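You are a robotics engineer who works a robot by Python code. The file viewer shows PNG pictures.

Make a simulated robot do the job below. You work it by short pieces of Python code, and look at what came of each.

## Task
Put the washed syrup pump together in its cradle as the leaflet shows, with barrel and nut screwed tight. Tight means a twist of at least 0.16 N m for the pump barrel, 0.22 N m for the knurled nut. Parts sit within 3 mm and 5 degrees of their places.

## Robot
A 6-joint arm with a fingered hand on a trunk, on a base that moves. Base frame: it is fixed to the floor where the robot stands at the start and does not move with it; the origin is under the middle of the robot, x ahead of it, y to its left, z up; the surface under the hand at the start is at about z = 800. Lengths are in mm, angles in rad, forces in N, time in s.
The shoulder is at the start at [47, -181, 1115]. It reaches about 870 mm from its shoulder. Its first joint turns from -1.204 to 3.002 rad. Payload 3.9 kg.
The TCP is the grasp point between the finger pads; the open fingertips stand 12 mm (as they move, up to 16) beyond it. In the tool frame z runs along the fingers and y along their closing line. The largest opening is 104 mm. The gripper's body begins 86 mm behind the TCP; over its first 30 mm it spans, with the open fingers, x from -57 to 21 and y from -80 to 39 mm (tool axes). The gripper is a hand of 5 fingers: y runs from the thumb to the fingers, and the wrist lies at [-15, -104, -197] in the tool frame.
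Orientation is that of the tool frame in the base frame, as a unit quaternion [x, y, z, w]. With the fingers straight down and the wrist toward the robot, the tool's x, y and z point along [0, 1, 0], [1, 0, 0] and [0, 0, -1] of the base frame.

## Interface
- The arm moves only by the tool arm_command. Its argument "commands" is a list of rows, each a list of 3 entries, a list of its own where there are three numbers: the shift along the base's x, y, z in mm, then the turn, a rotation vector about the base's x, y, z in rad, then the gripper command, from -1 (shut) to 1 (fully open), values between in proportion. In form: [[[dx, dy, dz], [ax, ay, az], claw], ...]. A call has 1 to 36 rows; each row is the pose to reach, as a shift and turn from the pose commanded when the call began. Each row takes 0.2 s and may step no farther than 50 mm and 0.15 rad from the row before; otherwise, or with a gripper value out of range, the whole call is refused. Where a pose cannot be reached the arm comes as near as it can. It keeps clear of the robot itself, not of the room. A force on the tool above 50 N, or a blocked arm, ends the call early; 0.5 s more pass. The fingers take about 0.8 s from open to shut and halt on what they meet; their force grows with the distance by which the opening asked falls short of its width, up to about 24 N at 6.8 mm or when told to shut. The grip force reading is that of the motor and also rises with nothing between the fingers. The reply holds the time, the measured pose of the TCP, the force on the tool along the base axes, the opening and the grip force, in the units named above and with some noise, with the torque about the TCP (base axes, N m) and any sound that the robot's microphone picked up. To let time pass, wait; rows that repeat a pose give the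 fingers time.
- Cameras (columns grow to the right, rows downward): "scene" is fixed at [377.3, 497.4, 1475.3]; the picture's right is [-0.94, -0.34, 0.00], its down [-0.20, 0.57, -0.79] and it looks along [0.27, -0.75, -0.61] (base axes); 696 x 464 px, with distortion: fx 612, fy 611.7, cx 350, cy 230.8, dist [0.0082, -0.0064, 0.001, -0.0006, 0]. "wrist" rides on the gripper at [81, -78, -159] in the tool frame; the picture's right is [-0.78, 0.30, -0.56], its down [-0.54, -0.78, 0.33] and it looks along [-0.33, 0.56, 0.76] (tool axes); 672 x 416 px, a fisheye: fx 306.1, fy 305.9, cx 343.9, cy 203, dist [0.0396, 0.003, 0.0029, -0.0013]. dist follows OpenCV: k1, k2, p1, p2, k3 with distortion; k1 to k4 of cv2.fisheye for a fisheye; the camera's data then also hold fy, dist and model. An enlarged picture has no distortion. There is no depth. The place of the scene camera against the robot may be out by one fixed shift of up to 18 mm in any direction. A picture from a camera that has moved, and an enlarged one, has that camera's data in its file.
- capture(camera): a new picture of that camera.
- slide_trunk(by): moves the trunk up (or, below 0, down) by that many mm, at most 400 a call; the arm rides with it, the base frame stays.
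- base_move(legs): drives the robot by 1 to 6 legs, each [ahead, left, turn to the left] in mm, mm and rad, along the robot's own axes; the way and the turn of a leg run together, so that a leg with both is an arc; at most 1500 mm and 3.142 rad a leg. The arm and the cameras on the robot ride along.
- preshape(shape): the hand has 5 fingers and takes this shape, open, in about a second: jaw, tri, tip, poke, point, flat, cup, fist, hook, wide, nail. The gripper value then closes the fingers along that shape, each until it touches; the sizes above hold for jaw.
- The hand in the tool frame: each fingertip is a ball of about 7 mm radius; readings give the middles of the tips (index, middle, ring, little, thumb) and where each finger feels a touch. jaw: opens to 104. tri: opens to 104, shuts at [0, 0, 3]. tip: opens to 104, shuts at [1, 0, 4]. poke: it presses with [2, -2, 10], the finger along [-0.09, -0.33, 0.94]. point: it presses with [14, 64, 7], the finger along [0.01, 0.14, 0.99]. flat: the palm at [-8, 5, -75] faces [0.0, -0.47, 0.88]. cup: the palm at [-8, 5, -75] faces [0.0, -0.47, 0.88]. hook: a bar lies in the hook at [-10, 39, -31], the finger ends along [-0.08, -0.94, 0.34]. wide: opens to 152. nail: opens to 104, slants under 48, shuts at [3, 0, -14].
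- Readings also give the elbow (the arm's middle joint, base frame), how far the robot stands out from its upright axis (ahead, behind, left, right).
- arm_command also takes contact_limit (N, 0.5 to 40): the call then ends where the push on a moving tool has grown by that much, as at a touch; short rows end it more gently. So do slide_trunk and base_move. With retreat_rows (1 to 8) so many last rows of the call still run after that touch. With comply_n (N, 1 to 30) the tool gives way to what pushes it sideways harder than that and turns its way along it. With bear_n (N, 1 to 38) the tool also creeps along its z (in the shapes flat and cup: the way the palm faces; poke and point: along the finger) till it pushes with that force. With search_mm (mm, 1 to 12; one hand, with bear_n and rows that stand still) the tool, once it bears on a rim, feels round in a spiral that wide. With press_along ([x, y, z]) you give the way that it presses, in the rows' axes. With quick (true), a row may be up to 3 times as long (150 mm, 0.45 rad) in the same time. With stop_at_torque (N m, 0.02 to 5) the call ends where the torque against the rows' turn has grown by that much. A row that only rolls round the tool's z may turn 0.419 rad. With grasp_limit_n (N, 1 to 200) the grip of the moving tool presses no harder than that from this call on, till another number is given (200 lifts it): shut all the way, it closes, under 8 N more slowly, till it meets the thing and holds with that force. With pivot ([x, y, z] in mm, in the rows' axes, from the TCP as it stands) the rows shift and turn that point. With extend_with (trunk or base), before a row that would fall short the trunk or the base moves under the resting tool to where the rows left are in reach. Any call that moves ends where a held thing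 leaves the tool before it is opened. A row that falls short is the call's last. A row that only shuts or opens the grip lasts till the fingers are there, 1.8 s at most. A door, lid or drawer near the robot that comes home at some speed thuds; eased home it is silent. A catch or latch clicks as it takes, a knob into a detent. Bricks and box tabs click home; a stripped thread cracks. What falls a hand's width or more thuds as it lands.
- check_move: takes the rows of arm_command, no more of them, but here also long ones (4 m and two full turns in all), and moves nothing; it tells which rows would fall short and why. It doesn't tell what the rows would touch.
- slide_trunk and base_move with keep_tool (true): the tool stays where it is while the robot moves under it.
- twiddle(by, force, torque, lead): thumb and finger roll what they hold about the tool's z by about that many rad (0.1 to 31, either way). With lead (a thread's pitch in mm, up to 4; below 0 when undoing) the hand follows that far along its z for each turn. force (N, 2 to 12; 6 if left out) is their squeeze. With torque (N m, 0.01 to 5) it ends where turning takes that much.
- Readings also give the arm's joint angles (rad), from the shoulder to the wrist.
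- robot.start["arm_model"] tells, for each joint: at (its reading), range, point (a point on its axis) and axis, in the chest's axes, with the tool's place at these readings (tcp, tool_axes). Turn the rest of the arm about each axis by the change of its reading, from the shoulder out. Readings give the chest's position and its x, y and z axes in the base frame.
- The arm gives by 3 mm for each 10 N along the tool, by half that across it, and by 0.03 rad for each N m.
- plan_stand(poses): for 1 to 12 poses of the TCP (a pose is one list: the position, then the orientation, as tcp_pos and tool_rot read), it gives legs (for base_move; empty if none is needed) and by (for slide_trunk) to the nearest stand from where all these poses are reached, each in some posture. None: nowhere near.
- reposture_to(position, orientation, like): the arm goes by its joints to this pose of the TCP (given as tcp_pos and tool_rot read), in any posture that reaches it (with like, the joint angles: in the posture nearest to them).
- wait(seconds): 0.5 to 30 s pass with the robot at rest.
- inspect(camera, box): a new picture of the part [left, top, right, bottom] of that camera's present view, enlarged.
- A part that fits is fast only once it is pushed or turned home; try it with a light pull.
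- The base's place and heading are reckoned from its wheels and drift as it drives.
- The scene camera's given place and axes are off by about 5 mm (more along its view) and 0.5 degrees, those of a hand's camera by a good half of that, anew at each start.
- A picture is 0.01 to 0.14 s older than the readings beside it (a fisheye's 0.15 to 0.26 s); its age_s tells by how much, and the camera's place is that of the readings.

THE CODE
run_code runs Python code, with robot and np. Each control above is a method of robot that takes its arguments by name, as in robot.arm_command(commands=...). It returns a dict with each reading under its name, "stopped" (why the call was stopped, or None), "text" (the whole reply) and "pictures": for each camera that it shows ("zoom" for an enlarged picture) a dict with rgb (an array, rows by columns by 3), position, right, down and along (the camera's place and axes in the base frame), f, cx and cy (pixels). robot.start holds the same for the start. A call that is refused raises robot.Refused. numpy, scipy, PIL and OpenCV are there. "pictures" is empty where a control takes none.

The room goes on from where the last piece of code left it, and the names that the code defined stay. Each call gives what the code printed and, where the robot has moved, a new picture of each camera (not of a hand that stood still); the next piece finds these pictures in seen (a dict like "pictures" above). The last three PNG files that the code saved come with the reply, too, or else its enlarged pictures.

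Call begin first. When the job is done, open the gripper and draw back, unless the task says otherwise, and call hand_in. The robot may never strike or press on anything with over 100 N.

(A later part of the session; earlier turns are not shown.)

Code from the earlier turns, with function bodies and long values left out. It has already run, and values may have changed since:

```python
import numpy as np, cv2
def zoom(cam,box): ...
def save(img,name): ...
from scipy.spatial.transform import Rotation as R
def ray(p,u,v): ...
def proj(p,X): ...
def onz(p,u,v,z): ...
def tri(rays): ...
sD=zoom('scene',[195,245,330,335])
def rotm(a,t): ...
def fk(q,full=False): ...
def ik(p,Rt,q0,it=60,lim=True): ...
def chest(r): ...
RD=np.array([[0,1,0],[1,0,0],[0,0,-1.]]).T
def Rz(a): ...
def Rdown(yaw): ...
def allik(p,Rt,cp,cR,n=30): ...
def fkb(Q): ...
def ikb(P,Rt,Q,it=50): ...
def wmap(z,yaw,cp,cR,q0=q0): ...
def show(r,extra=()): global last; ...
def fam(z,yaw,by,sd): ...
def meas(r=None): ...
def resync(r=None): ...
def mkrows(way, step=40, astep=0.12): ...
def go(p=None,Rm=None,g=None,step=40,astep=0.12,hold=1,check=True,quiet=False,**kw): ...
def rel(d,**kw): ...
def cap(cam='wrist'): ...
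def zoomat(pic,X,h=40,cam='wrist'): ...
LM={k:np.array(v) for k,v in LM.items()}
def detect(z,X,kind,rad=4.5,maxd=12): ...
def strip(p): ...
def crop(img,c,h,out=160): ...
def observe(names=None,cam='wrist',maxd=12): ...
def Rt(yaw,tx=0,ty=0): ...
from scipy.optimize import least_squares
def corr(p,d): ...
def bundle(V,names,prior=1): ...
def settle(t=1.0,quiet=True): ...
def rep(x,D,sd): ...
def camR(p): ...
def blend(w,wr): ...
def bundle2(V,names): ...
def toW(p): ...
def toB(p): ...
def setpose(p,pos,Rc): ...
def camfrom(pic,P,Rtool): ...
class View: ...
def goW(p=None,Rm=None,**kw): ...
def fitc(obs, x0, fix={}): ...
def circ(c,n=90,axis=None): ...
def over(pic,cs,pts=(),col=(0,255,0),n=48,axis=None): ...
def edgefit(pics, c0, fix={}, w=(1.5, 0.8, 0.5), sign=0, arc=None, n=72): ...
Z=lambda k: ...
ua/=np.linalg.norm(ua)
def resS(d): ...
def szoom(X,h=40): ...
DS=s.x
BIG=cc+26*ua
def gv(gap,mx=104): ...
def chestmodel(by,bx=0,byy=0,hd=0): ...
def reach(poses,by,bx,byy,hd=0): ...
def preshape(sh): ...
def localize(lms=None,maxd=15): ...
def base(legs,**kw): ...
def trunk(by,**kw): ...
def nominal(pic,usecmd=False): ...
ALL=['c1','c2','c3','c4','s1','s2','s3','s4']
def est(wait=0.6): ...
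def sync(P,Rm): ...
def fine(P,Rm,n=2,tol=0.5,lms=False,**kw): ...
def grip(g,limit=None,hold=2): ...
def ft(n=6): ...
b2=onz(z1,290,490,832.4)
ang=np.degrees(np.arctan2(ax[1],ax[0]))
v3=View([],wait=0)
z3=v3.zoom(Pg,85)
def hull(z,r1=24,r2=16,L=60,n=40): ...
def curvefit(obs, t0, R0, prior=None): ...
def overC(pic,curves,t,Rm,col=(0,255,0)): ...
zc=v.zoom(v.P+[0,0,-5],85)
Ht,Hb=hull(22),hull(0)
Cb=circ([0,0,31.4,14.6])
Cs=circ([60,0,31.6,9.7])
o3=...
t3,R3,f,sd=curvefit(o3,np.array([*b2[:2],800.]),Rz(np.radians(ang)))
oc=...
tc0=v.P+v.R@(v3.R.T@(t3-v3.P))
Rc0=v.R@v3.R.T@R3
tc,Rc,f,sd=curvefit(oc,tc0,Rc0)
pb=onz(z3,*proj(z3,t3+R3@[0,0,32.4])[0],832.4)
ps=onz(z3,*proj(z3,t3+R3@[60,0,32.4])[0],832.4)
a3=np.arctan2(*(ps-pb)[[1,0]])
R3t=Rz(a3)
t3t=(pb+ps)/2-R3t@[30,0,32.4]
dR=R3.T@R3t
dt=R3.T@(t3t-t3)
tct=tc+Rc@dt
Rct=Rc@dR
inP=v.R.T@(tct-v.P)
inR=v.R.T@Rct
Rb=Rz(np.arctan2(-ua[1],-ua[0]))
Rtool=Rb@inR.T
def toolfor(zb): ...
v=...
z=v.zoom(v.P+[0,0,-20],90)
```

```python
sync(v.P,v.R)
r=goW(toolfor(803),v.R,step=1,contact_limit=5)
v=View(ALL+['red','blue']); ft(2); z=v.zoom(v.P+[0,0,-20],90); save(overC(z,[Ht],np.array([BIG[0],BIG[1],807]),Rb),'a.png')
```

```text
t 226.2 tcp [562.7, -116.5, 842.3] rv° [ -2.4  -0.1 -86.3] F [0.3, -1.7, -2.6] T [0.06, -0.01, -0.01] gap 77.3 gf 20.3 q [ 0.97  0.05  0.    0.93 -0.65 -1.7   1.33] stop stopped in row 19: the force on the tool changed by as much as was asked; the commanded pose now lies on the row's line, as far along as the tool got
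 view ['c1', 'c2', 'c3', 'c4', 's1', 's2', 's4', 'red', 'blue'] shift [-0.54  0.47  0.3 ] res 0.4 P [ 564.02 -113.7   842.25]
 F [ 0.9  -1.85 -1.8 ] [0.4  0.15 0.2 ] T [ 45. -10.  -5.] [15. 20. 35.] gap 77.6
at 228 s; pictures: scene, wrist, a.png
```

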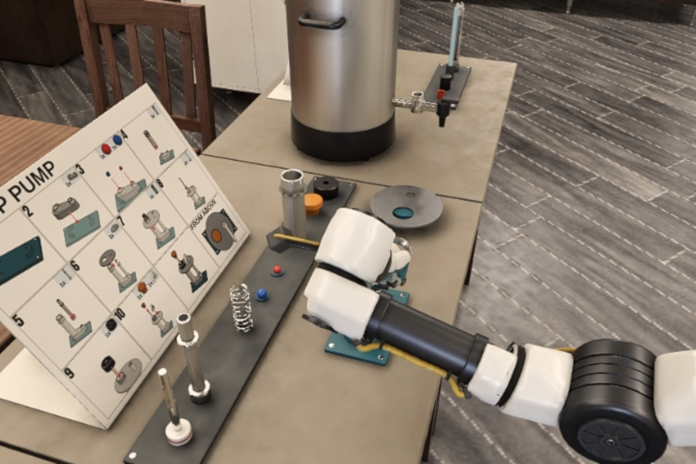

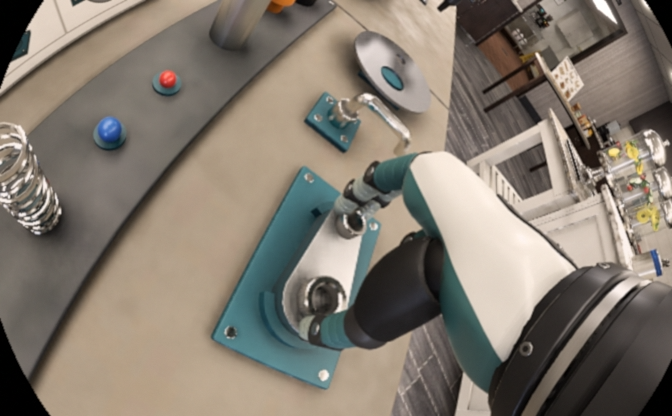

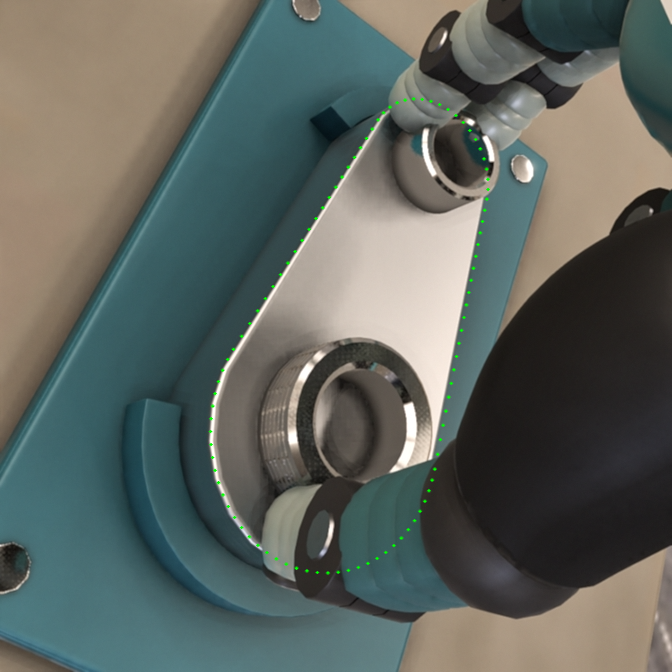

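```python
r=rel([0,0,-4],step=0.7,contact_limit=7)
grip(1,hold=3)
r=rel([0,0,50],step=12)
goW([540,-100,900],Rt(-60),quiet=True); vb1=View(ALL+['red','blue']); zb1=vb1.zoom([562,-115,830],70)
goW([560,-170,900],Rt(-10),quiet=True); vb2=View(ALL+['red','blue']); zb2=vb2.zoom([562,-115,830],70)
t_=np.array([BIG[0],BIG[1],807]); save(np.hstack([overC(z,[Ht,Cb,Cs],t_,Rb) for z in (zb1,zb2)]),'a.png')
```

```text
t 229.8 tcp [563.0, -117.0, 840.6] rv° [ -2.1   0.1 -86.3] F [-1.5, -0.5, 3.2] T [0.26, -0.01, -0.03] gap 77.6 gf 20.1 q [ 0.97  0.05  0.    0.92 -0.64 -1.69  1.34] stop None
t 236.2 tcp [562.2, -117.0, 842.1] rv° [ -2.1   0.3 -86.4] F [0.5, -1.0, 0.4] T [-0.02, 0.01, -0.01] gap 96.9 gf 0.1 q [ 0.97  0.05  0.    0.92 -0.64 -1.7   1.33] stop None
   tips [[8.2, 55.4, 4.2], [-8.8, 58.9, 4.3], [-25.7, -7.3, -54.5]] [0.2, -59.8, 1.5] touch None
t 237.9 tcp [563.5, -116.3, 889.3] rv° [ -2.3  -0.2 -86.2] F [-0.3, 0.1, 0.5] T [-0.01, -0.02, -0.02] gap 96.9 gf 0.1 q [ 1.02  0.05  0.    0.98 -0.66 -1.78  1.26] stop None
 view ['c1', 'c2', 'c3', 'c4', 's1', 'red', 'blue'] shift [-0.78 -0.22  0.44] res 0.15 P [540.12 -99.44 899.85]
 view ['c1', 'c2', 'c3', 'c4', 's4', 'red', 'blue'] shift [-0.22  0.38  0.11] res 0.41 P [ 560.12 -169.35  899.66]
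at 244 s; pictures: scene, wrist, a.png
```

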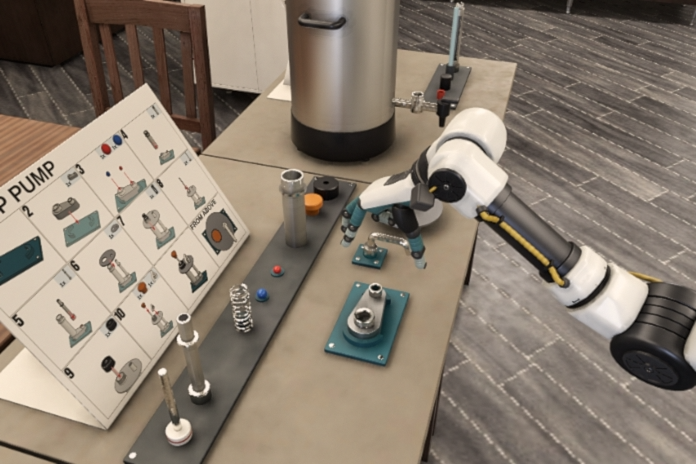

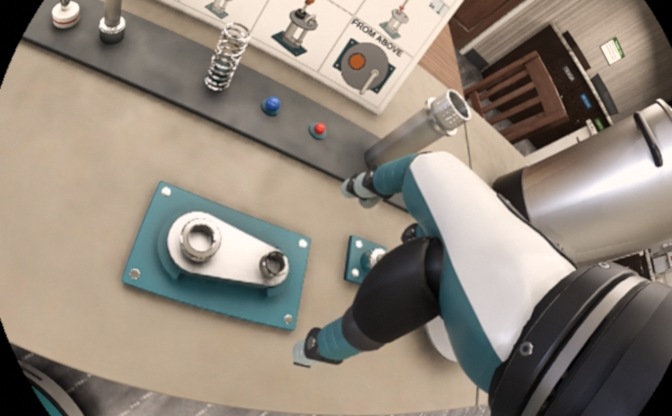

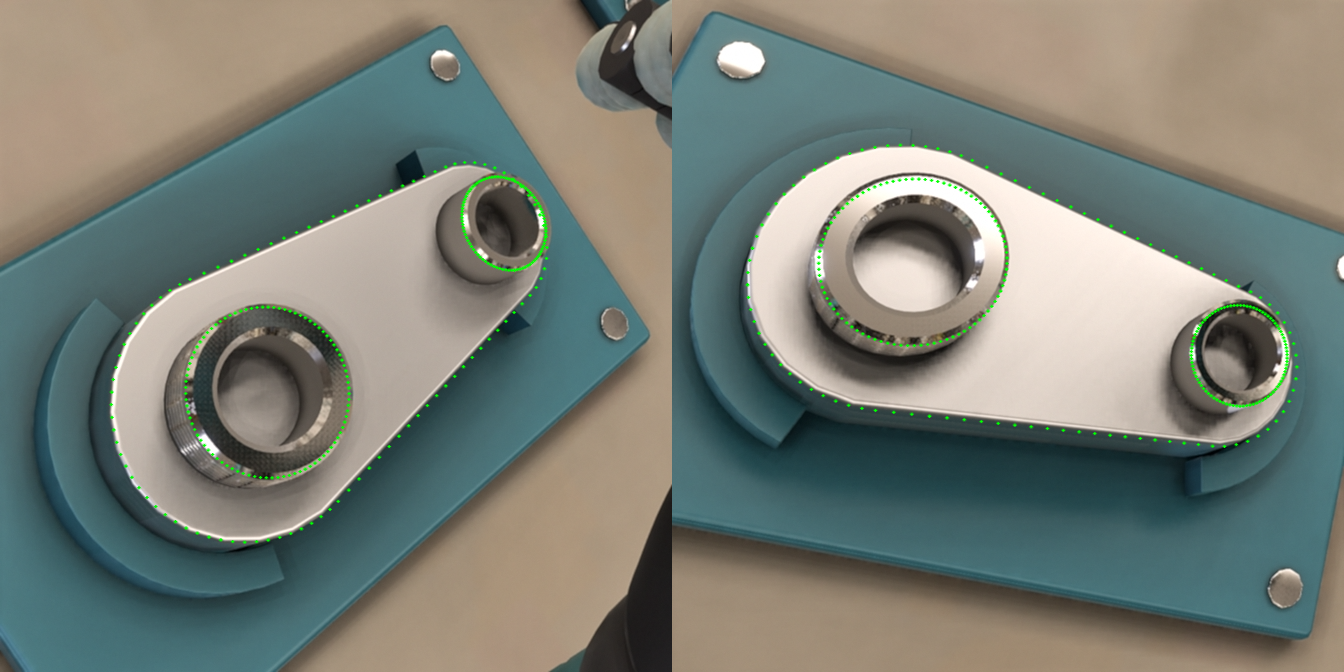

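```python
Xb,e=tri([ray(zb1,268,392),ray(zb2,913-672,260)]); Xs,e2=tri([ray(zb1,507,222),ray(zb2,1241-672,352)]); print(Xb,e,Xs,e2)
print(fitc([(zb2,[(853-672,262),(880-672,213),(915-672,203),(955-672,220),(972-672,262),(950-672,300),(910-672,311),(870-672,297)]),(zb1,[(217,385),(240,343),(275,335),(310,355),(322,395),(300,440),(265,450),(230,430)])],[*Xb,9]))
print(fitc([(zb2,[(1207-672,350),(1220-672,318),(1245-672,313),(1270-672,335),(1274-672,362),(1255-672,391),(1225-672,385)]),(zb1,[(476,215),(495,188),(520,192),(538,225),(520,257),(490,248)])],[*Xs,7]))
for k in ('red','blue'):
    z=vb2.zoom(LM[k],45); b=detect(z,LM[k],k); (cx,cy),(a_,b_),t=cv2.fitEllipse(b[2]); sc=z['f']/((LM[k]-z['position'])@z['along']); print(k,a_/sc,b_/sc)
z=corr(sD,DS); print('dish',fitc([(z,[(310,262),(318,278),(346,285),(375,277),(383,260),(375,248)])],[*LM['blue'],11],{0:LM['blue'][0],1:LM['blue'][1]}),fitc([(z,[(388,135),(398,153),(424,159),(452,150),(459,134),(450,120)])],[*LM['red'],11],{0:LM['red'][0],1:LM['red'][1]}))
ps=[([731,-104,819],Rt(0)),([733,-164,819],Rt(0)),([738,-250,935],Rt(0)),([738,-250,1000],Rt(0)),([561,-89,1000],Rt(0)),([561,-89,960],Rt(-30)),([561,-89,960],Rt(45)),([561,-89,850],Rt(0))]
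for by,bx,byy in [(90,10,110),(110,20,110)]:
    print(by,bx,byy); reach(ps,by,bx,byy)
```

```text
[560.74 -88.65 838.36] [0.0, 0.0] [ 562.99 -148.48  840.43] [0.1, 0.1]
(array([560.75, -88.43, 840.06,   9.47]), np.float64(0.46))
(array([ 562.95, -148.36,  840.8 ,    7.25]), np.float64(0.65))
red 12.352553640645684 13.396614702939518
blue 16.429171325669707 17.41221984962045
dish (array([ 731.12, -103.77,  809.59,   10.65]), np.float64(0.83)) (array([ 733.2 , -163.64,  809.84,   11.12]), np.float64(0.49))
90 10 110
   [ 731 -104  819] e 0.000 [ 0.99 -0.02  0.    0.64 -0.03 -0.94  0.02] elbow [ 322.  -64. 1042.] wrist [ 627. -119. 1016.]
   [ 733 -164  819] e 0.000 [ 1.06  0.07  0.    0.53  0.09 -0.89 -0.08] elbow [ 332.  -97. 1061.] wrist [ 629. -179. 1016.]
   [ 738 -250  935] e 0.000 [ 1.22  0.22  0.    0.57  0.22 -1.12 -0.21] elbow [ 346. -145. 1115.] wrist [ 634. -265. 1132.]
   [ 738 -250 1000] e 0.000 [ 1.29  0.23  0.    0.65  0.2  -1.26 -0.19] elbow [ 352. -146. 1136.] wrist [ 634. -265. 1197.]
   [ 561  -89 1000] e 0.000 [ 0.7  -0.11  0.    1.88 -0.11 -1.88 -0.03] elbow [259. -36. 968.] wrist [ 457. -104. 1197.]
   [561 -89 960] e 0.000 [ 0.63 -0.27  0.    1.75 -0.57 -1.72  0.34] elbow [236.  15. 961.] wrist [ 463.  -50. 1157.]
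   [561 -89 960] e 0.000 [ 0.68  0.16  0.    1.8   0.64 -1.88 -0.48] elbow [ 253. -126.  966.] wrist [ 498. -173. 1157.]
   [561 -89 850] e 0.000 [ 0.42 -0.1   0.    1.75 -0.09 -1.47 -0.02] elbow [183. -40. 916.] wrist [ 457. -104. 1047.]
110 20 110
   [ 731 -104  819] e 0.000 [ 0.95 -0.02  0.    0.63 -0.03 -0.89  0.03] elbow [ 324.  -64. 1055.] wrist [ 627. -119. 1016.]
   [ 733 -164  819] e 0.000 [ 1.02  0.07  0.    0.5   0.1  -0.84 -0.09] elbow [ 334.  -96. 1075.] wrist [ 629. -179. 1016.]
   [ 738 -250  935] e 0.000 [ 1.15  0.23  0.    0.62  0.23 -1.11 -0.2 ] elbow [ 346. -146. 1117.] wrist [ 634. -265. 1132.]
   [ 738 -250 1000] e 0.000 [ 1.2   0.23  0.    0.72  0.21 -1.26 -0.18] elbow [ 351. -148. 1135.] wrist [ 634. -265. 1197.]
   [ 561  -89 1000] e 0.000 [ 0.62 -0.11  0.    1.9  -0.11 -1.84 -0.04] elbow [250. -35. 977.] wrist [ 457. -104. 1197.]
   [561 -89 960] e 0.000 [ 0.55 -0.27  0.    1.76 -0.57 -1.67  0.35] elbow [227.  16. 971.] wrist [ 463.  -50. 1157.]
   [561 -89 960] e 0.000 [ 0.61  0.16  0.    1.81  0.63 -1.84 -0.5 ] elbow [ 245. -126.  976.] wrist [ 498. -173. 1157.]
   [561 -89 850] e 0.000 [ 0.36 -0.1   0.    1.74 -0.09 -1.42 -0.02] elbow [176. -41. 931.] wrist [ 457. -104. 1047.]
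at 247 s; pictures: 693_zoom.png, 694_zoom.png
```

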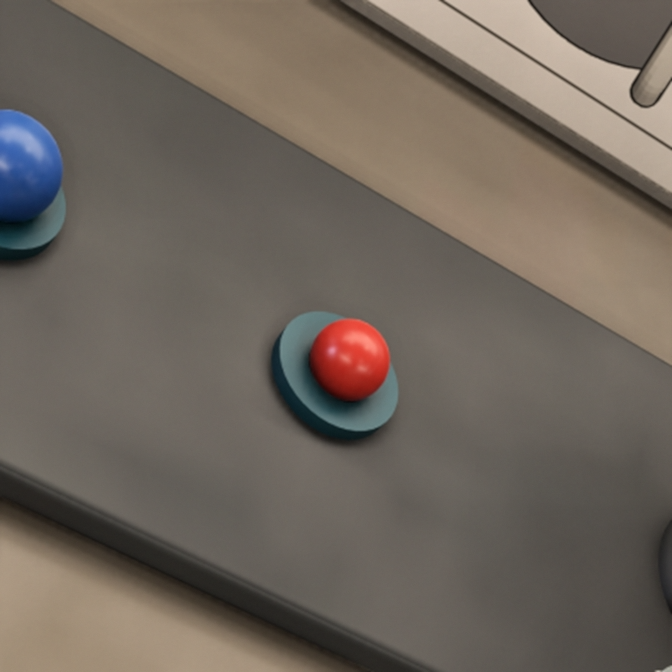

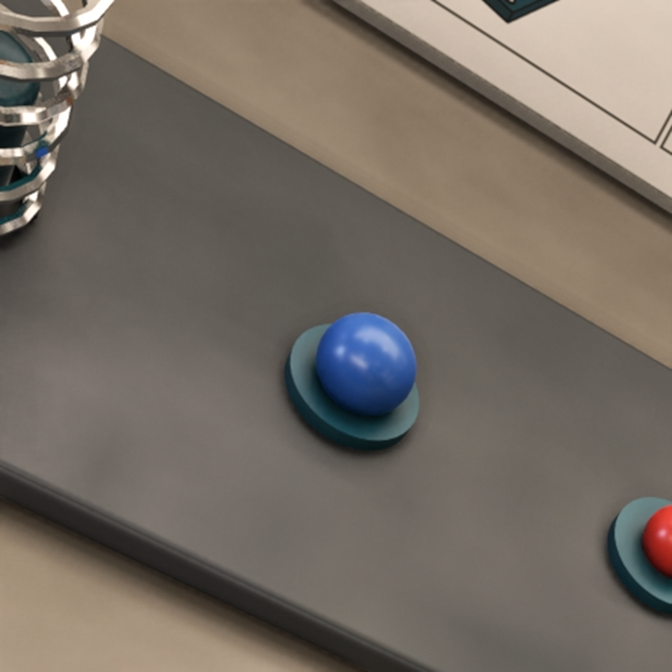

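```python
BIGm=np.array([560.75,-88.55,839.5]); SMLm=np.array([562.97,-148.42,840.3])
goW([540,-60,940],Rt(0),g=gv(34),quiet=True)
base([[70,-149,0]])
trunk(62)
v=localize(ALL+['red','blue'],maxd=15)
goW([680,-110,930],Rt(0),quiet=True)
r=goW([731,-104,860],Rt(0),step=20); v=View(ALL+['red','blue'])
```

```text
t 252.1 tcp [606.8, -213.6, 941.5] rv° [ 0.2 -0.2 -0.3] F [-0.5, -0.9, 0.0] T [-0.02, 0.04, -0.02] gap 34.6 gf 0.1 q [ 0.8   0.27  0.    1.74  0.28 -1.78  0.04] stop None ('robot x, y, heading', [15.8, 109.1, -0.015])
t 254.5 tcp [605.6, -214.0, 1001.3] rv° [ 0.2 -0.2 -0.3] F [0.6, 0.1, 0.3] T [0.03, 0.0, -0.01] gap 34.6 gf 0.1 q [ 0.77  0.25  0.    1.66  0.26 -1.74  0.02] stop None ('trunk travel left (down, up)', [-325.0, 132.0])
 localize with ['c1', 'c2', 'c3', 'c4', 's1', 's4', 'red', 'blue']
 shift [-0.96  2.35  0.41] turn° 0.08 res [-0.06 -0.03  0.1   0.04  0.02  0.02 -0.02  0.04 -0.04 -0.3  -0.16  0.45  0.07 -0.12  0.08 -0.01] BT 0.45 [-0.16  0.36  0.  ]
t 259.0 tcp [729.2, -109.9, 860.8] rv° [-0.1  0.1 -0.2] F [-0.7, 0.7, -0.1] T [0.02, 0.03, 0.02] gap 34.6 gf 0.1 q [ 0.98 -0.04  0.    0.79 -0.04 -1.07  0.02] stop None
 view ['blue'] shift [ 1.2  -0.09  0.34] res 0.04 P [ 731.16 -104.02  861.17]
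at 260 s; pictures: scene, wrist, 712_zoom.png, 719_zoom.png, 720_zoom.png
```

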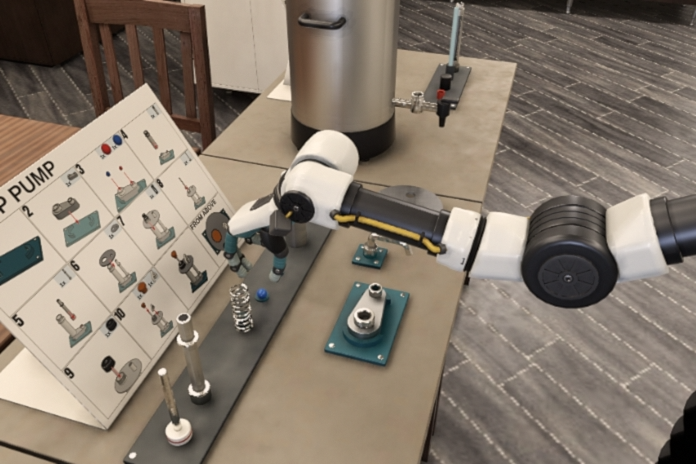

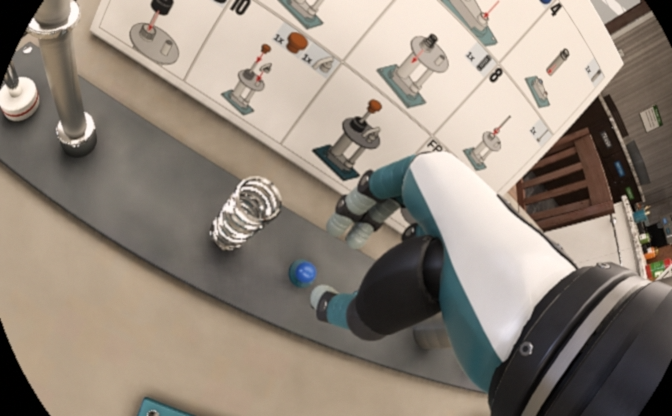

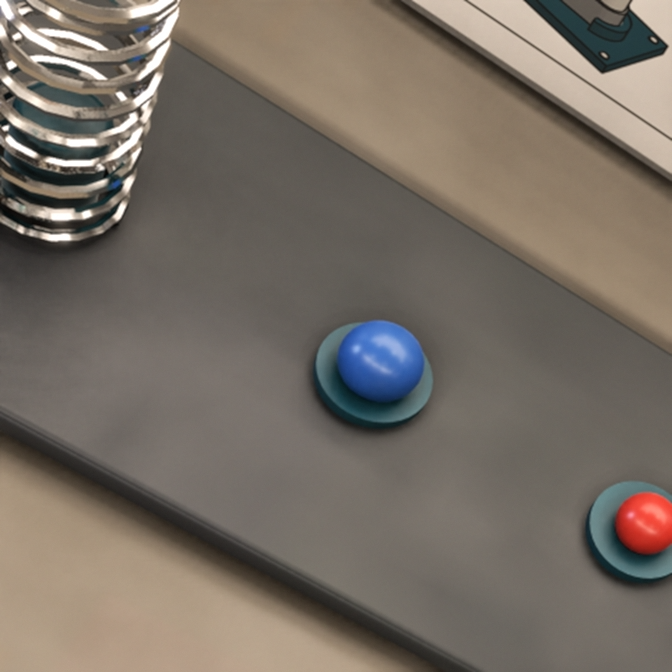

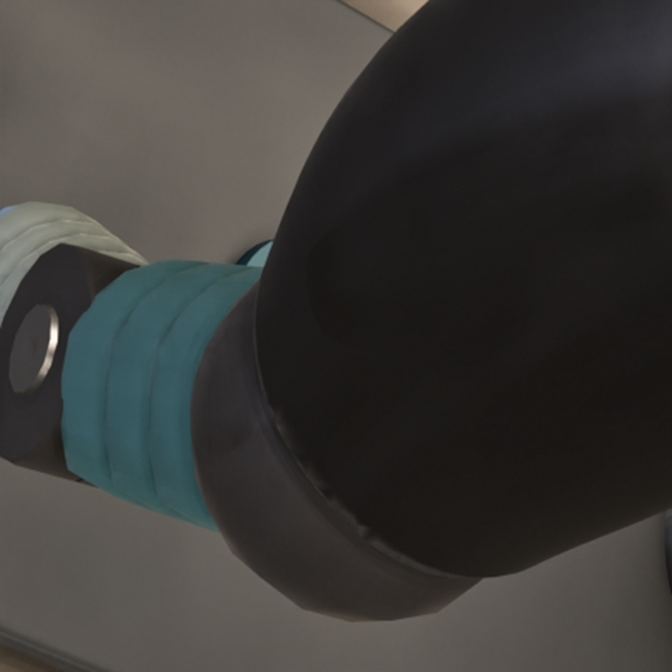

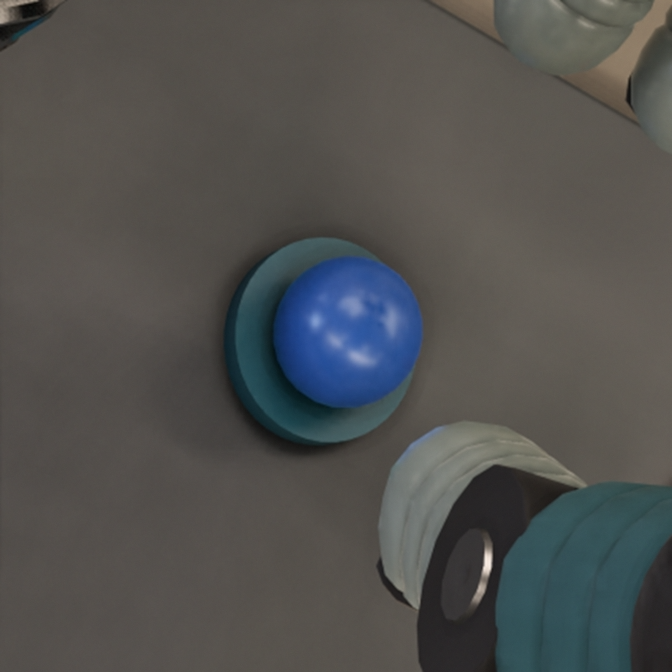

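```python
def servo(P,Rm,lms,n=3,tol=0.35,**kw):
    P=np.array(P,float)
    for i in range(n+1):
        v=View(lms,wait=0.8,verbose=False); e=P-v.P; sync(v.P,v.R)
        er=np.degrees(R.from_matrix(Rm@v.R.T).as_rotvec())
        if (np.abs(e[:2]).max()<tol and abs(e[2])<1.0) or i==n: break
        goW(P,Rm,quiet=True,**kw)
    print(' servo',list(v.obs),'at',v.P,'err',e,er,'iter',i); return v
sync(v.P,v.R); Pb=LM['blue']+[-0.6,0,0]
goW([Pb[0],Pb[1],828],Rt(0),g=gv(28),step=15,quiet=True)
v=servo([Pb[0],Pb[1],828],Rt(0),['blue'])
r=goW([Pb[0],Pb[1],816],Rt(0),step=1,contact_limit=2); print(r['fingertips'],r.get('touch'))
v=View(['blue']); z=v.zoom(LM['blue'],45); save(np.hstack([z['rgb'],cv2.resize(szoom(LM['blue'],30)['rgb'],(1016,672))]),'a.png'); print(v.R.T@(LM['blue']-v.P))
```

```text
servo ['blue'] at [ 730.26 -103.73  828.71] err [ 0.26 -0.04 -0.71] [ 0.18  0.43 -0.17] iter 2
t 267.9 tcp [730.4, -110.4, 819.8] rv° [-0.2  0.2 -0.4] F [0.1, 0.4, 1.1] T [0.02, -0.01, 0.05] gap 27.7 gf 0.0 q [ 0.99 -0.04  0.    0.64 -0.04 -0.93  0.03] stop stopped in row 11: the force on the tool changed by as much as was asked; the commanded pose now lies on the row's line, as far along as the tool got
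[[9.8, 21.0, 3.8], [-8.7, 20.3, 3.7], [-25.0, -6.9, -55.0], [-35.9, -7.8, -62.1], [-0.1, -22.2, 2.7]] [[12.6, 20.2, 11.7], None, None, None, None]
 view ['blue'] shift [ 1.45 -0.58  0.8 ] res 0.06 P [ 731.27 -104.    820.59]
[ 0.24 -0.13  5.5 ]
at 269 s; pictures: scene, wrist, a.png
```

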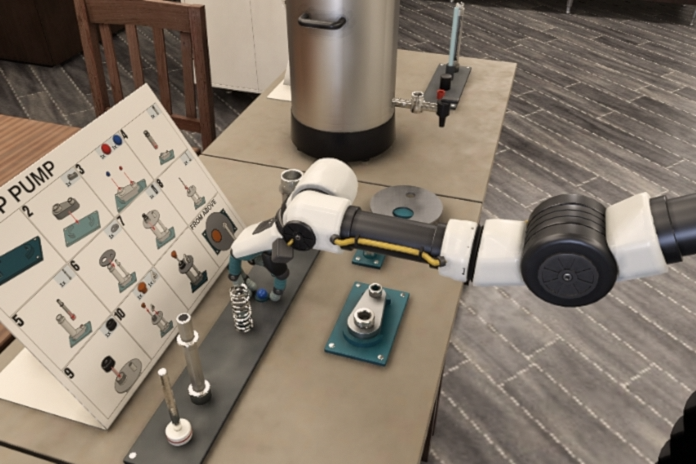

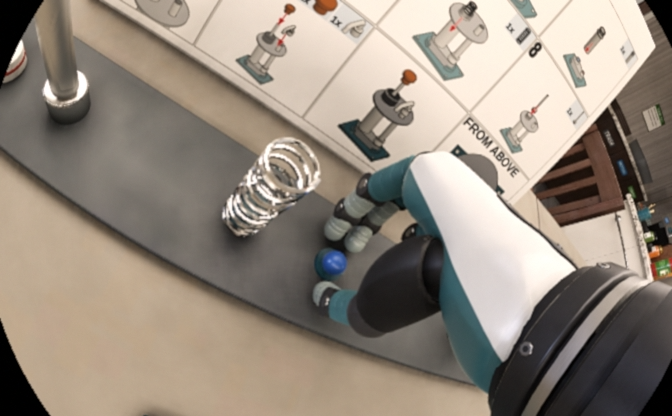

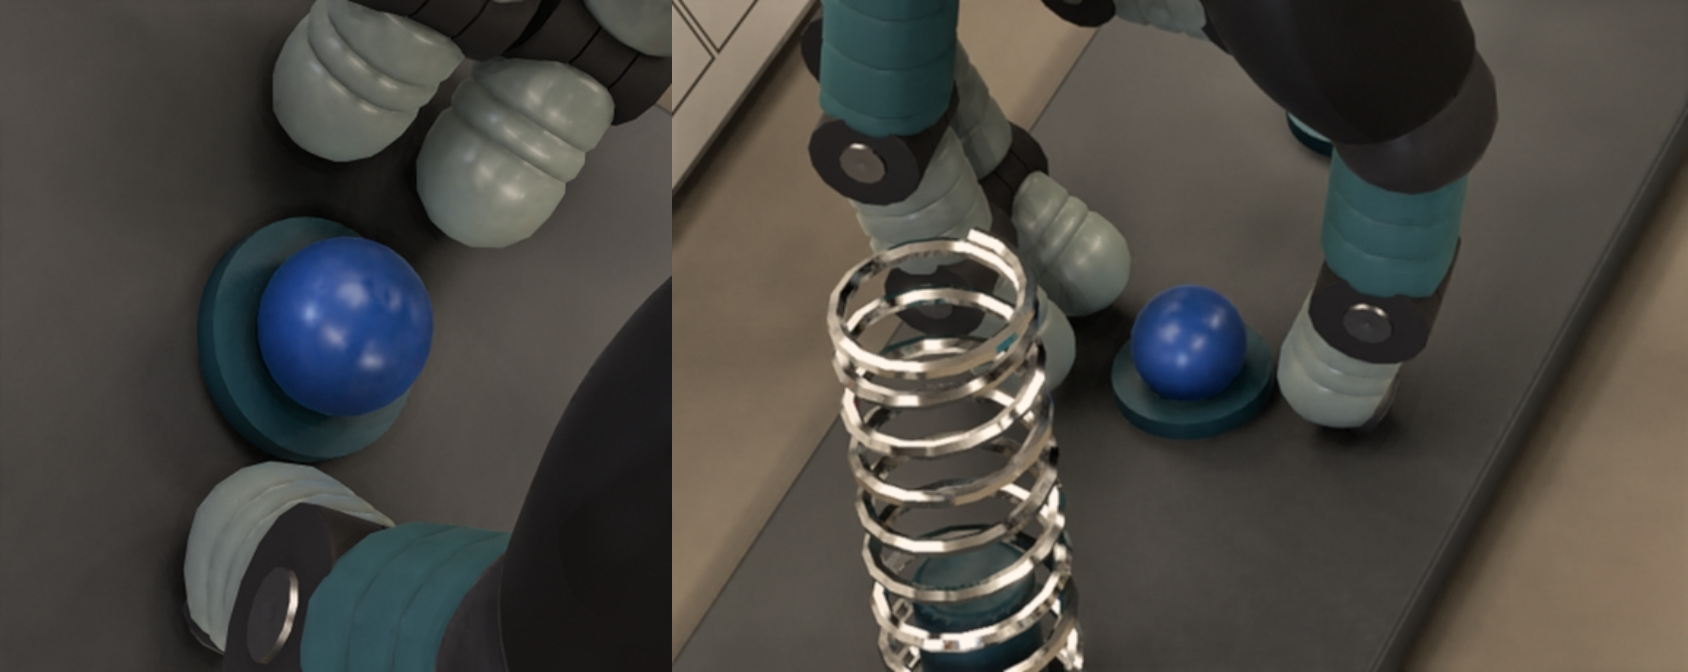

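```python
grip(-1,limit=5,hold=4); r=settle(1,False); print(r['fingertips'],r.get('touch'))
v=View([],wait=0); za=v.zoom(v.P+[0,0,-5],45)
rel([0,0,6],step=2); r=settle(1.5,False); print(r['fingertips'],r.get('touch'))
v=View([],wait=0); zb=v.zoom(v.P+[0,0,-5],45)
save(np.hstack([za['rgb'],zb['rgb']]),'a.png'); save(szoom(LM['blue'],30)['rgb'],'b.png')
```

```text
t 270.9 tcp [729.2, -110.6, 821.3] rv° [-0.3  0.  -0.5] F [1.8, -0.9, 2.1] T [0.02, -0.05, 0.0] gap 8.3 gf 5.2 q [ 0.98 -0.04  0.    0.64 -0.05 -0.93  0.03] stop None
   tips [[9.7, 9.3, 4.2], [-8.4, 12.0, 4.3], [-26.1, -6.9, -61.9]] [0.6, -13.2, 2.5] touch [[5.9, 6.1, 5.4], [-3.6, 9.6, 11.0], None, None, [1.2, -8.2, 4.5]]
t 271.9 tcp [729.2, -110.6, 821.3] rv° [-0.3  0.  -0.5] F [1.9, -2.1, 2.0] T [-0.04, -0.03, -0.03] gap 8.3 gf 4.7 q [ 0.98 -0.04  0.    0.64 -0.05 -0.93  0.03] stop None
[[9.7, 9.3, 4.2], [-9.8, 12.1, 4.6], [-24.8, -5.7, -63.5], [-35.7, -6.5, -69.6], [0.6, -13.2, 2.5]] [[6.1, 6.1, 4.0], [-4.3, 9.4, 11.0], None, None, [-0.2, -7.1, 3.8]]
t 273.1 tcp [730.3, -110.5, 825.5] rv° [-0.2  0.2 -0.3] F [-0.6, 0.7, -0.7] T [0.02, -0.02, 0.02] gap 8.2 gf 3.5 q [ 0.98 -0.04  0.    0.66 -0.04 -0.95  0.03] stop None
t 274.6 tcp [730.4, -110.7, 826.0] rv° [-0.2  0.1 -0.3] F [0.0, -0.5, -0.6] T [-0.03, 0.0, 0.0] gap 7.2 gf 3.6 q [ 0.98 -0.04  0.    0.67 -0.04 -0.95  0.03] stop None
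[[9.7, 9.3, 4.2], [-9.0, 11.4, 3.6], [-24.8, -5.3, -61.7], [-35.8, -6.4, -66.8], [-1.0, -13.4, 3.3]] [[5.2, 5.5, 6.5], [-6.1, 5.7, 4.9], None, None, [-0.5, -7.0, 4.8]]
at 275 s; pictures: scene, wrist, a.png, b.png
```

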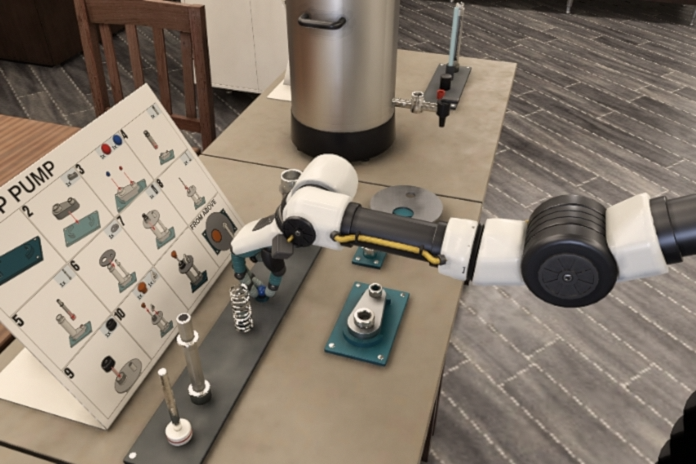

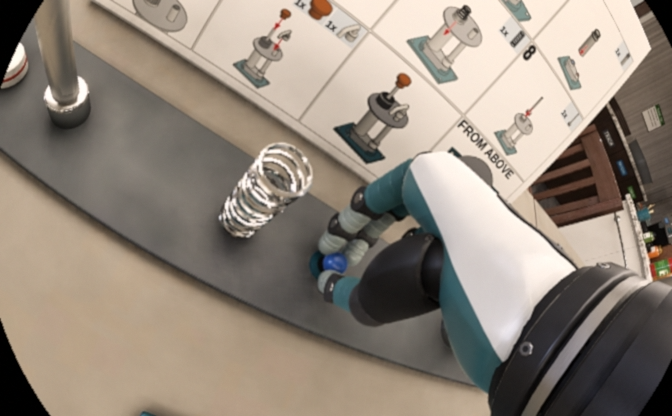

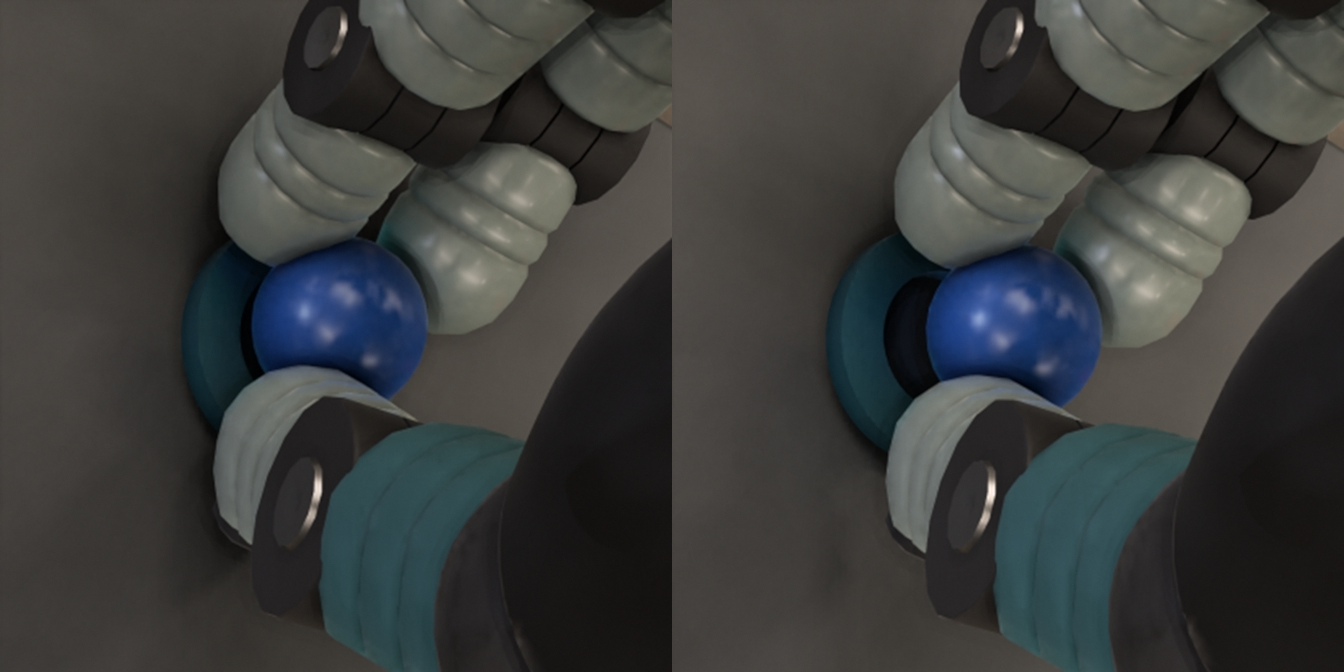

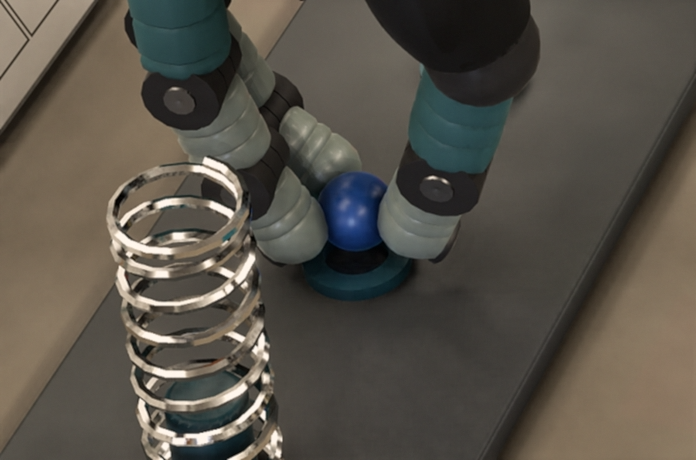

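```python
settle(3); v=View([],wait=0); zc=v.zoom(v.P+[0,0,-5],45)
def ballfit(z,X0,kind,r0):
    im=cv2.GaussianBlur(z['rgb'].astype(np.float32),(0,0),1.0); r_,g_,b_=im[...,0],im[...,1],im[...,2]
    m=((r_>1.6*g_)&(r_>1.6*b_)) if kind=='red' else ((b_>1.35*g_)&(b_>1.5*r_))
    cs,_=cv2.findContours(m.astype(np.uint8),cv2.RETR_EXTERNAL,cv2.CHAIN_APPROX_NONE); c=max(cs,key=cv2.contourArea); hl=cv2.convexHull(c)[:,0].astype(float)
    D=np.array([ray(z,*p)[1] for p in hl]); o=z['position']
    s=least_squares(lambda X:np.r_[(np.linalg.norm(np.cross(X-o,D),axis=1)-r0)/0.1,(X-X0)/2],np.array(X0,float),loss='cauchy'); return s.x
Xs_=ballfit(zc,v.P+[0,0,-5],'blue',8.05); zs=szoom(v.P,30); Xs2=ballfit(zs,Xs_,'blue',8.05)
X,e=tri([(zc['position'],(Xs_-zc['position'])/np.linalg.norm(Xs_-zc['position'])),(zs['position'],(Xs2-zs['position'])/np.linalg.norm(Xs2-zs['position']))])
print(v.R.T@(Xs_-v.P),v.R.T@(X-v.P),e)
save(np.hstack([zb['rgb'],zc['rgb']]),'a.png')
sync(v.P,v.R); goW([v.P[0],v.P[1],850],Rt(0),step=8,quiet=True)
goW([620,-92,862],Rt(0),step=15,quiet=True)
r=goW([561,-88.5,862],Rt(0),step=12); print(r.get('touch'))
```

```text
[-1.52  1.19  7.71] [ 0.36 -0.2   3.93] [0.3, 0.3]
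t 282.5 tcp [558.8, -94.4, 864.0] rv° [ 0.2 -0.1 -1. ] F [0.1, 0.0, -0.5] T [0.01, -0.01, -0.04] gap 8.2 gf 3.1 q [ 0.42 -0.12  0.    1.77 -0.11 -1.5  -0.02] stop None
[[5.4, 4.9, 5.1], [-5.9, 5.7, 4.2], None, None, [-1.0, -7.4, 3.4]]
at 282 s; pictures: scene, wrist, a.png
```

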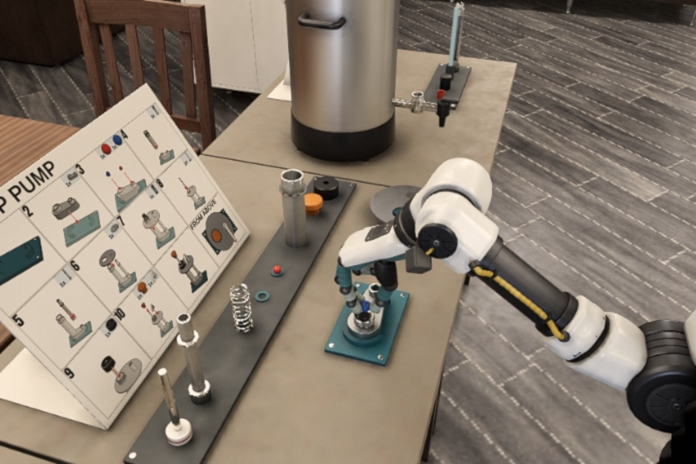

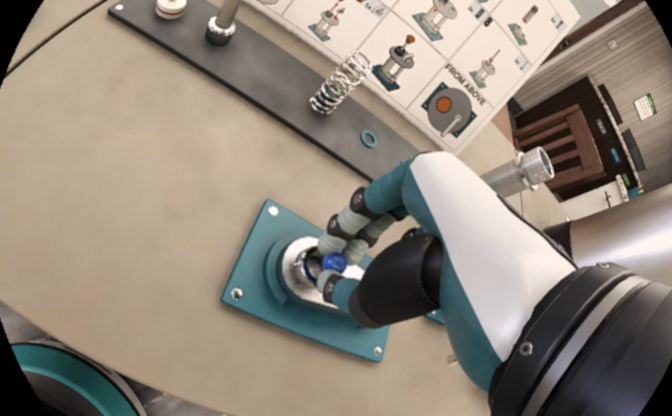

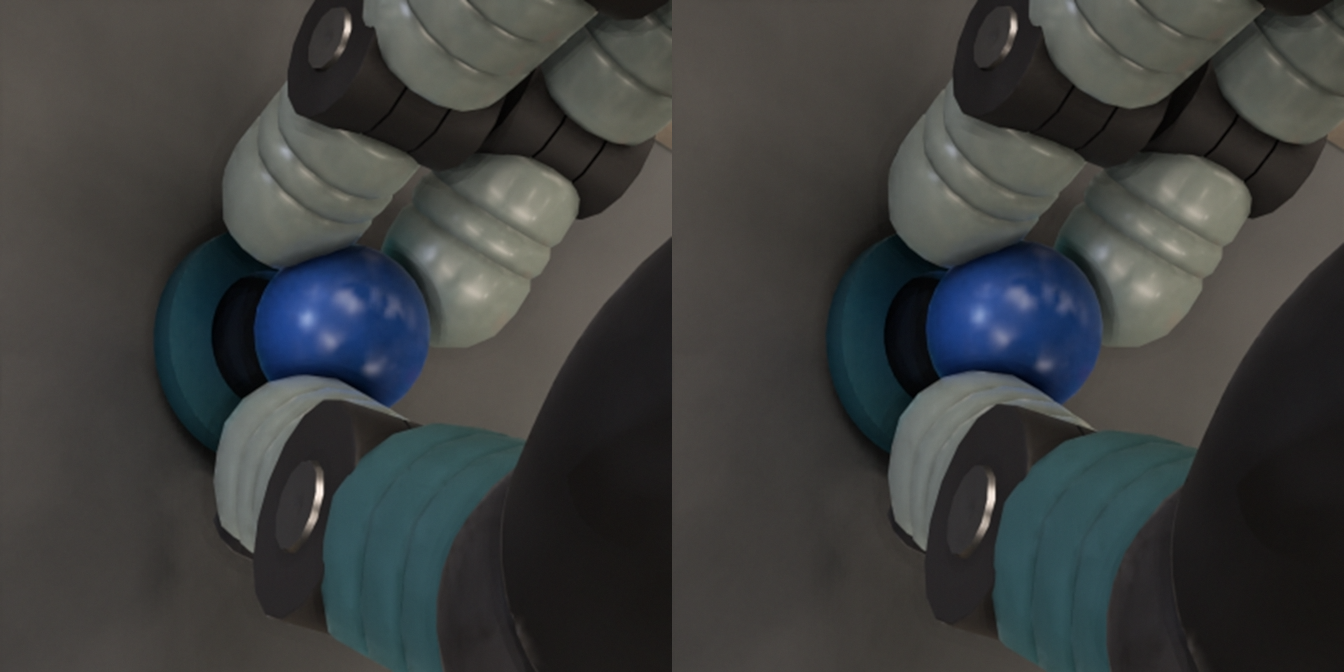

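```python
v=servo([BIGm[0],BIGm[1]-0.1,857],Rt(0),ALL)
r=rel([0,0,-9],step=1,contact_limit=2); print(r.get('touch'))
v=View(ALL); za=v.zoom(BIGm,45); print(v.P-BIGm)
save(np.hstack([za['rgb'],cv2.resize(szoom(BIGm,30)['rgb'],(1016,672))]),'a.png')
```

```text
servo ['c2', 'c3', 'c4'] at [560.95 -89.18 857.35] err [-0.2   0.53 -0.35] [ 0.04  0.07 -0.15] iter 3
t 289.0 tcp [561.3, -93.9, 855.1] rv° [-0.2 -0.2 -0.4] F [-0.2, 0.5, 0.1] T [0.01, -0.01, 0.0] gap 7.6 gf 4.3 q [ 0.42 -0.12  0.    1.75 -0.11 -1.47 -0.03] stop stopped in row 5: the force on the tool changed by as much as was asked; the commanded pose now lies on the row's line, as far along as the tool got
[[5.2, 5.4, 5.0], [-6.3, 5.2, 4.0], None, None, [-0.1, -8.0, 3.2]]
 view ['c2', 'c3', 'c4'] shift [ 0.61 -0.36  0.81] res 0.08 P [561.27 -88.97 854.58]
[ 0.52 -0.42 15.08]
at 290 s; pictures: scene, wrist, a.png
```

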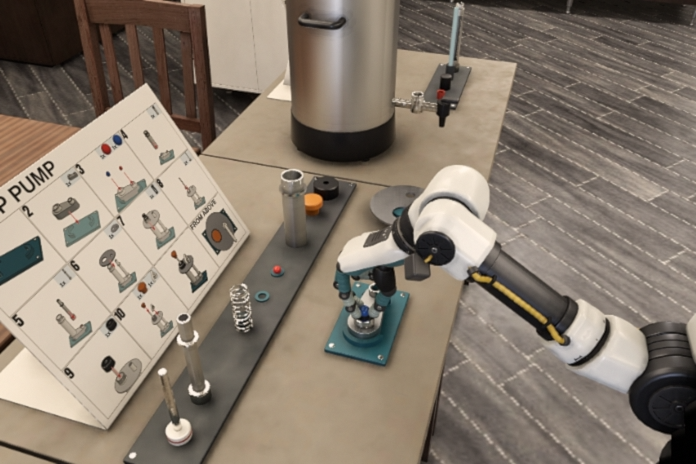

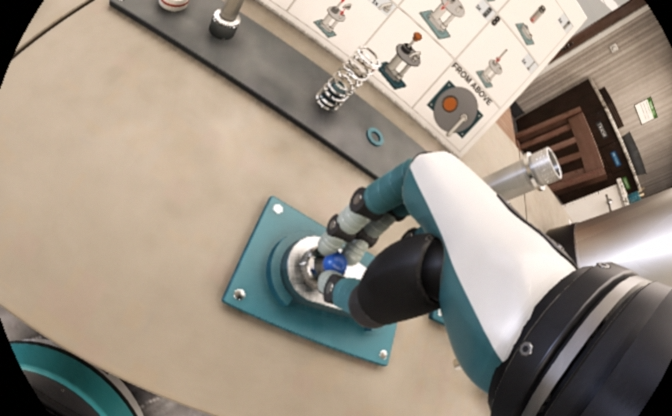

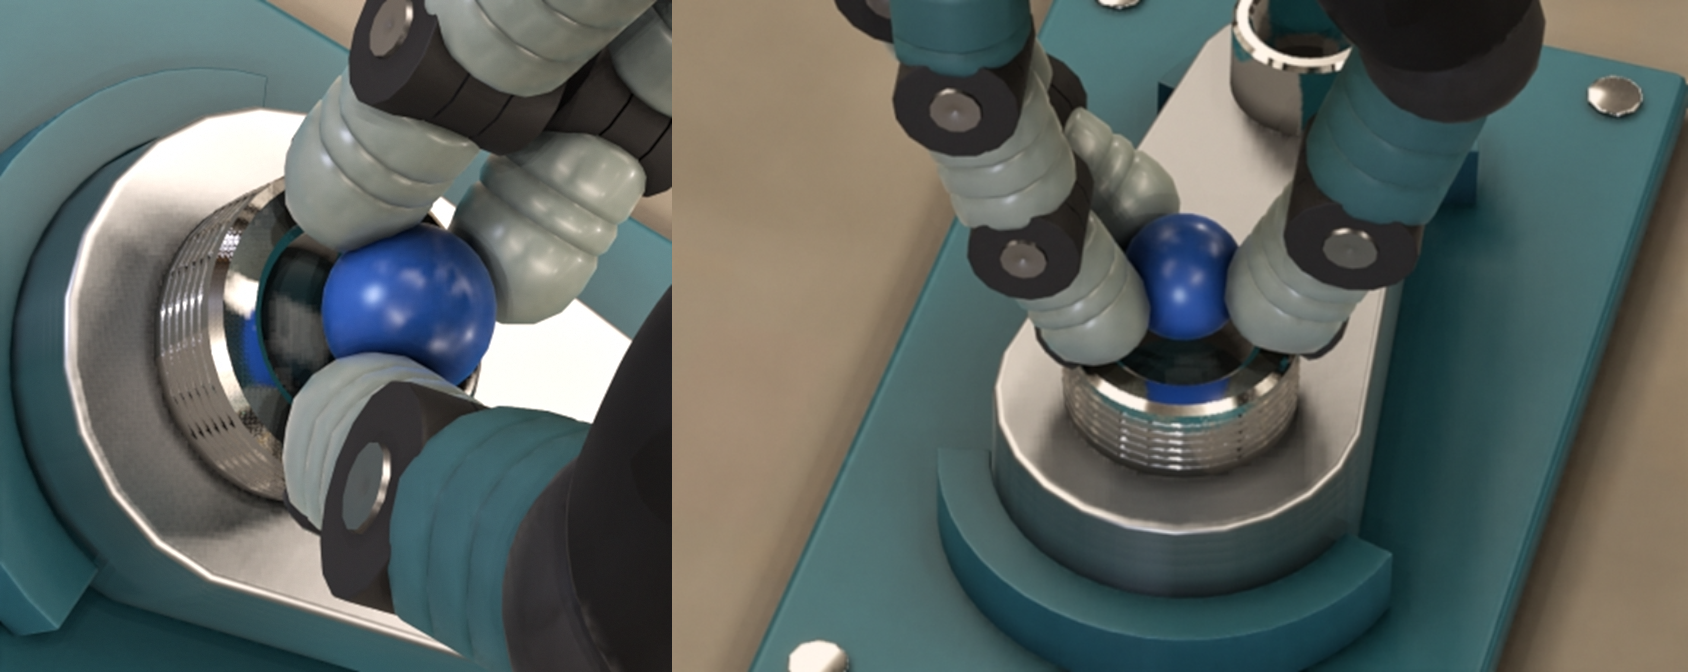

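```python
r=rel([-0.3,0.3,-4],step=0.7,contact_limit=3); print(r.get('touch'))
v=View(ALL); print(v.P-BIGm)
if np.abs((v.P-BIGm)[:2]).max()<1.3:
    grip(gv(20),hold=4); settle(1)
    rel([0,0,25],step=8); v=View(ALL); za=v.zoom(BIGm,45)
    save(np.hstack([za['rgb'],cv2.resize(szoom(BIGm,30)['rgb'],(1016,672))]),'a.png')
```

```text
t 291.7 tcp [560.2, -93.8, 855.0] rv° [ 0.1 -0.2 -0.3] F [-0.3, -0.5, 0.1] T [0.0, -0.02, 0.02] gap 7.3 gf 5.5 q [ 0.41 -0.12  0.    1.75 -0.11 -1.46 -0.03] stop stopped in row 6: the force on the tool changed by as much as was asked; the commanded pose now lies on the row's line, as far along as the tool got
[[5.7, 6.0, 4.5], [-5.8, 5.3, 4.2], None, None, [0.9, -6.8, 3.3]]
 view ['c2', 'c3', 'c4'] shift [ 0.4  -0.65 -0.12] res 0.12 P [560.99 -89.37 855.03]
[ 0.24 -0.82 15.53]
t 294.4 tcp [560.6, -93.8, 855.3] rv° [-0.1  0.2 -0.3] F [-1.4, -1.3, -0.3] T [0.02, -0.01, -0.01] gap 19.2 gf 0.0 q [ 0.42 -0.12  0.    1.75 -0.11 -1.47 -0.03] stop None
   tips [[8.8, 16.7, 3.8], [-9.4, 17.0, 3.7], [-24.6, -7.9, -55.2]] [0.0, -17.7, 3.1] touch None
t 296.7 tcp [559.6, -93.5, 879.1] rv° [-0.1  0.2 -0.3] F [-0.1, -0.9, 0.3] T [0.02, -0.03, 0.02] gap 19.2 gf 0.0 q [ 0.45 -0.12  0.    1.78 -0.12 -1.54 -0.04] stop None
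 view ['c2', 'c3', 'c4'] shift [ 1.05 -0.78  0.04] res 0.1 P [560.85 -89.5  878.96]
at 298 s; pictures: scene, wrist, a.png
```

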